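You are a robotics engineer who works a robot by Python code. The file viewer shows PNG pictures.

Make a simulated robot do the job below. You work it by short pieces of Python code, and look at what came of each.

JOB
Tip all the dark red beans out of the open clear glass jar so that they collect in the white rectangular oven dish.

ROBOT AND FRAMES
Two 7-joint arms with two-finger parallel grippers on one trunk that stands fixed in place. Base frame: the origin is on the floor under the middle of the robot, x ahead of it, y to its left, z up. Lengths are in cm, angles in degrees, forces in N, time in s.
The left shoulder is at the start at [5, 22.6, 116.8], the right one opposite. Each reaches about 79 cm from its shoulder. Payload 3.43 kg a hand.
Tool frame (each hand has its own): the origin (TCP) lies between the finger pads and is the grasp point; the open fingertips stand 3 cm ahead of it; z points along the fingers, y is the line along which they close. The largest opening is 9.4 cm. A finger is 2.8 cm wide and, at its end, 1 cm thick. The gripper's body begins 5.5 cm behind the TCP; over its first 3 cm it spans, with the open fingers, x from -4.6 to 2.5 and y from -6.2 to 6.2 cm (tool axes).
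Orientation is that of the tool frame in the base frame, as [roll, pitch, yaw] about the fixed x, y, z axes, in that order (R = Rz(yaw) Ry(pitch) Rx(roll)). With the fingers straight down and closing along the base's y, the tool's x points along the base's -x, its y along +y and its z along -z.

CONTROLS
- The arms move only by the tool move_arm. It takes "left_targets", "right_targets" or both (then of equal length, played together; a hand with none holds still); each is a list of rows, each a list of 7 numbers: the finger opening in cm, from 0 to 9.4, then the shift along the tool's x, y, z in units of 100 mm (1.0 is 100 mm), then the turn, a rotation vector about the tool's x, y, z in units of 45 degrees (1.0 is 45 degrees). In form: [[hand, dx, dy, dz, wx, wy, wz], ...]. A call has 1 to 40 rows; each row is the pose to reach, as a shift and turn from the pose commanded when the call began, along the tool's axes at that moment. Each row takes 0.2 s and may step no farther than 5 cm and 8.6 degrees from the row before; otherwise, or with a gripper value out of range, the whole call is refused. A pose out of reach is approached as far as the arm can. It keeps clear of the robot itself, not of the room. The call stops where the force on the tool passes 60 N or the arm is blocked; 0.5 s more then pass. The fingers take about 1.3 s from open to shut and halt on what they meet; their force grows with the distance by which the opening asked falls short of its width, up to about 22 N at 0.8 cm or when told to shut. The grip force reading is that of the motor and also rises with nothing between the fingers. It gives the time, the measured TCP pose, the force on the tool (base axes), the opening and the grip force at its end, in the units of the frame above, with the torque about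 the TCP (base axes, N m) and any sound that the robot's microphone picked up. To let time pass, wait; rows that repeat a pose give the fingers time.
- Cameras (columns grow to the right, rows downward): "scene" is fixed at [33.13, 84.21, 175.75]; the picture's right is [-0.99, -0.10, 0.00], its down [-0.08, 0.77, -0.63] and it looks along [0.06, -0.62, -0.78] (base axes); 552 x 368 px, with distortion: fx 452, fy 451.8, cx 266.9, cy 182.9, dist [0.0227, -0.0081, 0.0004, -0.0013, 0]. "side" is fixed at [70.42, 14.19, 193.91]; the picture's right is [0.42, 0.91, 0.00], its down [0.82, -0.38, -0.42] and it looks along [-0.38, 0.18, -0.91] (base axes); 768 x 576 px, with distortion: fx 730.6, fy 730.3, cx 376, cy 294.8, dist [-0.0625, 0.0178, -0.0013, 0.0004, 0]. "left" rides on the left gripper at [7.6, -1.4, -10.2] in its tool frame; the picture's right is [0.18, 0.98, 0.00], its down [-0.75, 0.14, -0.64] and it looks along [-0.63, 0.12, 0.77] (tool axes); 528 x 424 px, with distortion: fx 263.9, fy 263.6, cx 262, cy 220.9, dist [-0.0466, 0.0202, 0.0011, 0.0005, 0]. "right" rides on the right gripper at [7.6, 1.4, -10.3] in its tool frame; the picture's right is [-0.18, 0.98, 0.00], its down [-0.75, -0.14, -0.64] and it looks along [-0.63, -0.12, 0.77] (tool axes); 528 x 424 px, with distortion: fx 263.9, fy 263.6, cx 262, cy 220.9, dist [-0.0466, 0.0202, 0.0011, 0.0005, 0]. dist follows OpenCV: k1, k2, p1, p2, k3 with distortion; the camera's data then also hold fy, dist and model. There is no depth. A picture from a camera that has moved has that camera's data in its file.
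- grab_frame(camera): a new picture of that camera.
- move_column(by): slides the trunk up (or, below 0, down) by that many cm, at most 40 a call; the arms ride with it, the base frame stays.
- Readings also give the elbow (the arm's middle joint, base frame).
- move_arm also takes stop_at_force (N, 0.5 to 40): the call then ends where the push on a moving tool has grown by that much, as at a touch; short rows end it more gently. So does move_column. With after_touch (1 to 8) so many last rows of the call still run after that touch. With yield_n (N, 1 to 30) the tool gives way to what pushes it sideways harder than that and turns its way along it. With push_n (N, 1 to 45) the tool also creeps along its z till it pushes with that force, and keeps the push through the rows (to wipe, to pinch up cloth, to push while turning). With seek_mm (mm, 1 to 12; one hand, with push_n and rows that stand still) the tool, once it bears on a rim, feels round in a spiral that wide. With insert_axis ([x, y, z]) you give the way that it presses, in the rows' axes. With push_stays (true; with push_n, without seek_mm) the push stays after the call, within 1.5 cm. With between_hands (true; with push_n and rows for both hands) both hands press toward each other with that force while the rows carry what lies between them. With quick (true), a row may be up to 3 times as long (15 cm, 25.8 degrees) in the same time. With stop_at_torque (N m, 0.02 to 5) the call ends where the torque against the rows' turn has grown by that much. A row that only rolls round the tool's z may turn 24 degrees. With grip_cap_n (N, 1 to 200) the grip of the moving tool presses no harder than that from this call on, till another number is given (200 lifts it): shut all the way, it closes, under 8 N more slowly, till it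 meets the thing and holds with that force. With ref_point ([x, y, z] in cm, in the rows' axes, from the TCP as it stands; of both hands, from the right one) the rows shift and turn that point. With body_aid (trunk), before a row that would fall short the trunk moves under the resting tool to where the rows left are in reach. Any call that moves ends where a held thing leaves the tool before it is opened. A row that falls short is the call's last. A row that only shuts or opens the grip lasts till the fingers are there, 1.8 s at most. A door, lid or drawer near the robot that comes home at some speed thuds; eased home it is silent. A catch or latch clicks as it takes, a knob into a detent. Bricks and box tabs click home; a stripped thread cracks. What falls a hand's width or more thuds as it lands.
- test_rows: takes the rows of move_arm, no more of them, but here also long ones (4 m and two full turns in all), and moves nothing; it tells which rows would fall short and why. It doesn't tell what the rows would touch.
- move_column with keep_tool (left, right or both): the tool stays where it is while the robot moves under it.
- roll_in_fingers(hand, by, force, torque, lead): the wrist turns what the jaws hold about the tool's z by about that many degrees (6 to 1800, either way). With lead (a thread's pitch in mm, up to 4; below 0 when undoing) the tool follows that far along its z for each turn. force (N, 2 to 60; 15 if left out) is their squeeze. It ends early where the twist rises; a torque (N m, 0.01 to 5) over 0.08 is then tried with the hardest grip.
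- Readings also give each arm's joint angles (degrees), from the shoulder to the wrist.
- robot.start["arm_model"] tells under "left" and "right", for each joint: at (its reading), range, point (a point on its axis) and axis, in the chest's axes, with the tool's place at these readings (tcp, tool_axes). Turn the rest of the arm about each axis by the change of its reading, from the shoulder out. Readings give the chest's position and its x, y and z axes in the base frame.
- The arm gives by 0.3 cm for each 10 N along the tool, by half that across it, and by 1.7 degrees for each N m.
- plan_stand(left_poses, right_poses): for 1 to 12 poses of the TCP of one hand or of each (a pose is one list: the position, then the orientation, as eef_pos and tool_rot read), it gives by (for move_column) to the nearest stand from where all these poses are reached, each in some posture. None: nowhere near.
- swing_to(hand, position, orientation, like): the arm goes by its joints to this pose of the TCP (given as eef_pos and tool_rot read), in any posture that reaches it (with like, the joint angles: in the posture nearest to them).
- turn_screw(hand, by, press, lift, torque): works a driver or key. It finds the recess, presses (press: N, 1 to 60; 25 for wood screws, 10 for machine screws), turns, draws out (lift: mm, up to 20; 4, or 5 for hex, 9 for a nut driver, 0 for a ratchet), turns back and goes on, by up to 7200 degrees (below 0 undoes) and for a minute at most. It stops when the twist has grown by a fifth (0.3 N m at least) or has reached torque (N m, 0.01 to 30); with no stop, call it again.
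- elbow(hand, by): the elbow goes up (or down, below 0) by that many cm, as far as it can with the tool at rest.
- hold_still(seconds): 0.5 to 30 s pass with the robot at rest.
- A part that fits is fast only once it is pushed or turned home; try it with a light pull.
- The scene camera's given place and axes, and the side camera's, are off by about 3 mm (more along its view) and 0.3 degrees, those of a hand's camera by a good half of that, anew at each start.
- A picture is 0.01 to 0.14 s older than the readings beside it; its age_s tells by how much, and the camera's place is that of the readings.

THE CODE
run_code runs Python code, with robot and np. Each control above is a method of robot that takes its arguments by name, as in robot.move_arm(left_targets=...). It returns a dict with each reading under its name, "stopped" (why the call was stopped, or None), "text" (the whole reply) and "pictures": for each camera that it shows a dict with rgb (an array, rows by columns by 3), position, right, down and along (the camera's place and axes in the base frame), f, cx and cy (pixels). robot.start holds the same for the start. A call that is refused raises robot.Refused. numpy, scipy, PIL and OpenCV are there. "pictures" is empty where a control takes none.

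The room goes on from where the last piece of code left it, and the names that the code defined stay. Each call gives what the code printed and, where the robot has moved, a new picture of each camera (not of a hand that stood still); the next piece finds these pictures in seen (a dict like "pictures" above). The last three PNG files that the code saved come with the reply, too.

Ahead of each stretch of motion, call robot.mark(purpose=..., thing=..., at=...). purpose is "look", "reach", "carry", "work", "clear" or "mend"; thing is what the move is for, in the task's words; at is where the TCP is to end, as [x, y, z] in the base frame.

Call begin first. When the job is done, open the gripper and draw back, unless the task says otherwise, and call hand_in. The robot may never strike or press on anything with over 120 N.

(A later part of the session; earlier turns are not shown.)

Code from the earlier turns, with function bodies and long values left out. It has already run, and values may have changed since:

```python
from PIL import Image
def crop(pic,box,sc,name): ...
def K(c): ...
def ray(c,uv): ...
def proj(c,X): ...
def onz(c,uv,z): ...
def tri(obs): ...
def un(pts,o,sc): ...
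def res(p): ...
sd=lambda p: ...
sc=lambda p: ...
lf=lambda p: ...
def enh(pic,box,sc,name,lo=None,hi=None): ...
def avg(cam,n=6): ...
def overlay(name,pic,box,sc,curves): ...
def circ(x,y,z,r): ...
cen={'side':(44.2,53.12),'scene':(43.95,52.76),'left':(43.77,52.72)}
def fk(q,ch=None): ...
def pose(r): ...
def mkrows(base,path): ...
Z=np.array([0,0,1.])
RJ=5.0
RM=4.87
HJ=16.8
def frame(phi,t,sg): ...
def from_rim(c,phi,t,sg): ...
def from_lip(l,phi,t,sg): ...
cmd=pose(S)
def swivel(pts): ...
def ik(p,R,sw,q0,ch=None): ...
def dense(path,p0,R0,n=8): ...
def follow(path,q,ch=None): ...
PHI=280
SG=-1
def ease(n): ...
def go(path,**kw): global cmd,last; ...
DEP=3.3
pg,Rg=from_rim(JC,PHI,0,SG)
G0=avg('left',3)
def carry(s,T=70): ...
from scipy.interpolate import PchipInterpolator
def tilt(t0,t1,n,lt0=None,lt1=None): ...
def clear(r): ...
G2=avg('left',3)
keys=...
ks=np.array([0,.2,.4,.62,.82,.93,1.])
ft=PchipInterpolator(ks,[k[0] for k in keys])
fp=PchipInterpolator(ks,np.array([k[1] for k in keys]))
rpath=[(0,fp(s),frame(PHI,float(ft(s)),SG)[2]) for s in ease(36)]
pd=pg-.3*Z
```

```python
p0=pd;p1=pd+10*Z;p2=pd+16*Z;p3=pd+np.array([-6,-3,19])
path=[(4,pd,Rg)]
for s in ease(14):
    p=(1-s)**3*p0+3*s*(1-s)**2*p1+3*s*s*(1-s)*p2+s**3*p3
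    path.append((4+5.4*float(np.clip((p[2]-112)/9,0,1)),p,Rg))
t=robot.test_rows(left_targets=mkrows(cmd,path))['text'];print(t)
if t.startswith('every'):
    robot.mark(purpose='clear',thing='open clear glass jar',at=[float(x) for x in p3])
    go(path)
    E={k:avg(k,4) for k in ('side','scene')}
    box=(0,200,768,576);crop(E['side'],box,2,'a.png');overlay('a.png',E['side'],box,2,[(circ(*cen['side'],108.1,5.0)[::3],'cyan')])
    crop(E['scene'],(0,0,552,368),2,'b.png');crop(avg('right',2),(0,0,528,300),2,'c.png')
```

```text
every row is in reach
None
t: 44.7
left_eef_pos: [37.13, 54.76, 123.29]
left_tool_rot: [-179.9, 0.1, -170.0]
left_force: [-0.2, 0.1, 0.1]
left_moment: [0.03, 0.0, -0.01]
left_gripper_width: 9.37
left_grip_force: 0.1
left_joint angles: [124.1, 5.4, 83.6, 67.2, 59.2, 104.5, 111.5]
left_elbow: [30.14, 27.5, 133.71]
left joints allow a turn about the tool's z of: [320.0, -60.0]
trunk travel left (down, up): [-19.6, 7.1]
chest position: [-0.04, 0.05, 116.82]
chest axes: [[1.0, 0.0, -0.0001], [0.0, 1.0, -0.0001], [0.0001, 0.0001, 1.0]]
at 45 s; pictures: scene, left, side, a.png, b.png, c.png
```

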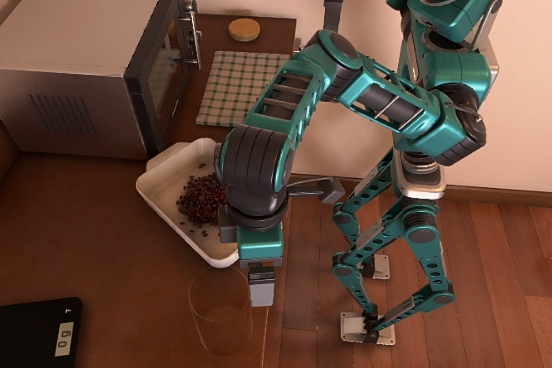

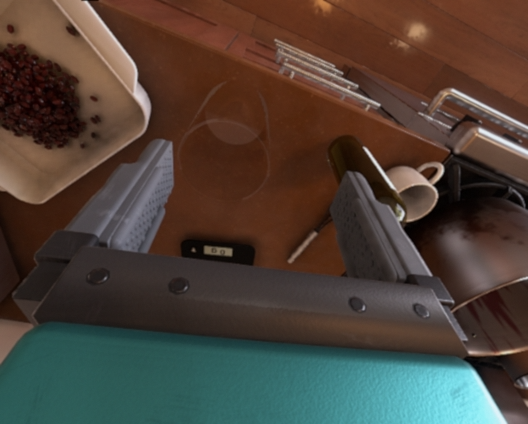

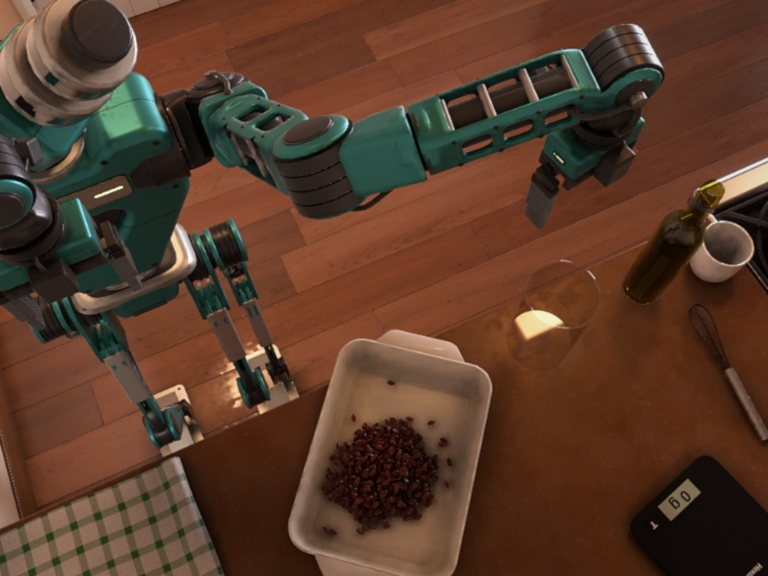

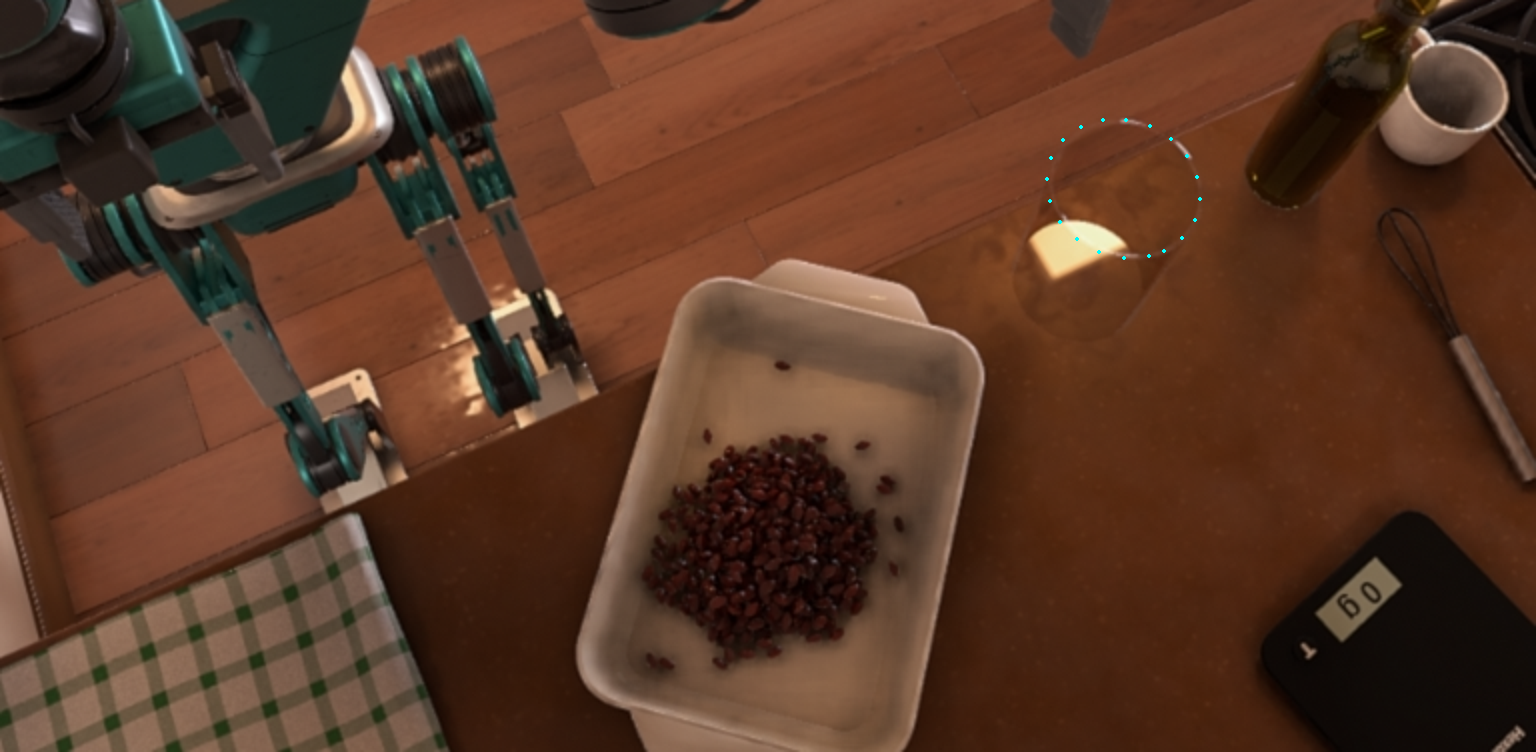

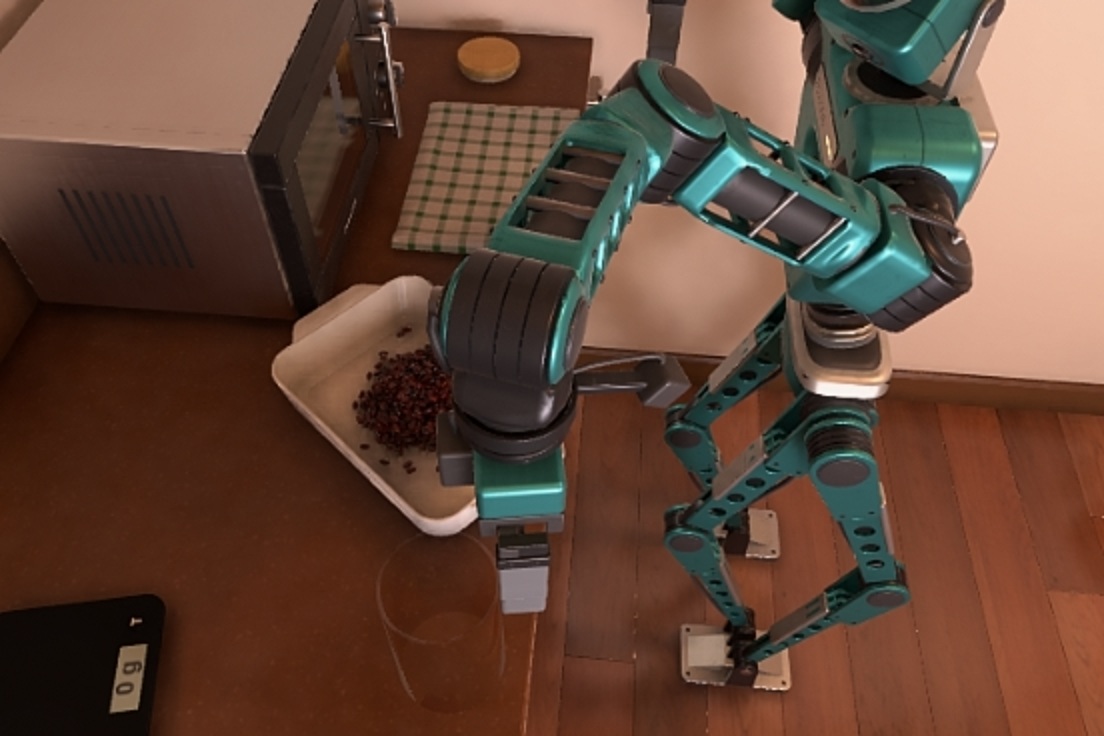

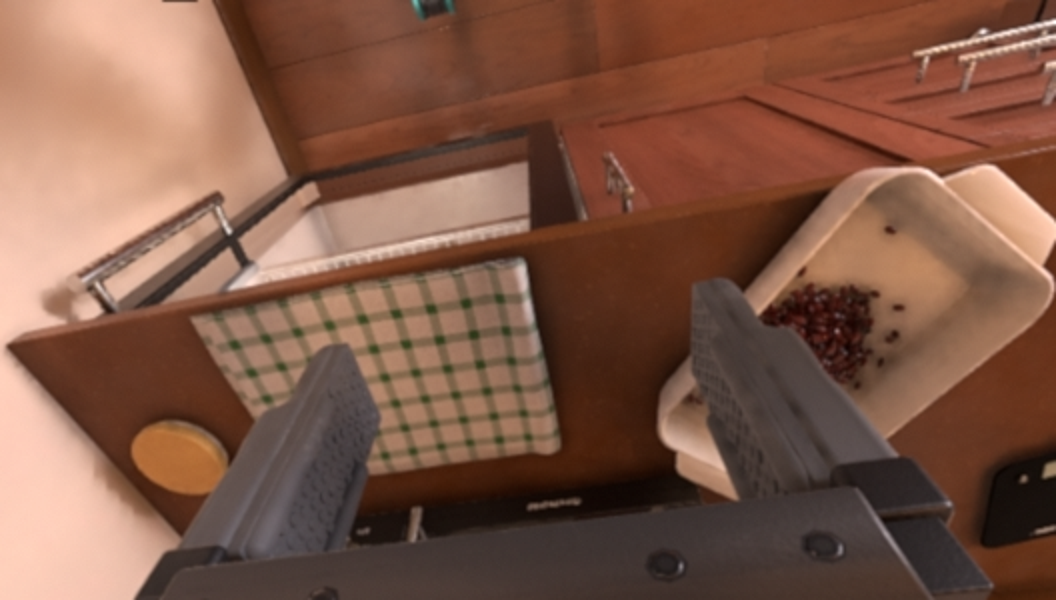

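Request:
hand_in()

```text
Handed in.
```

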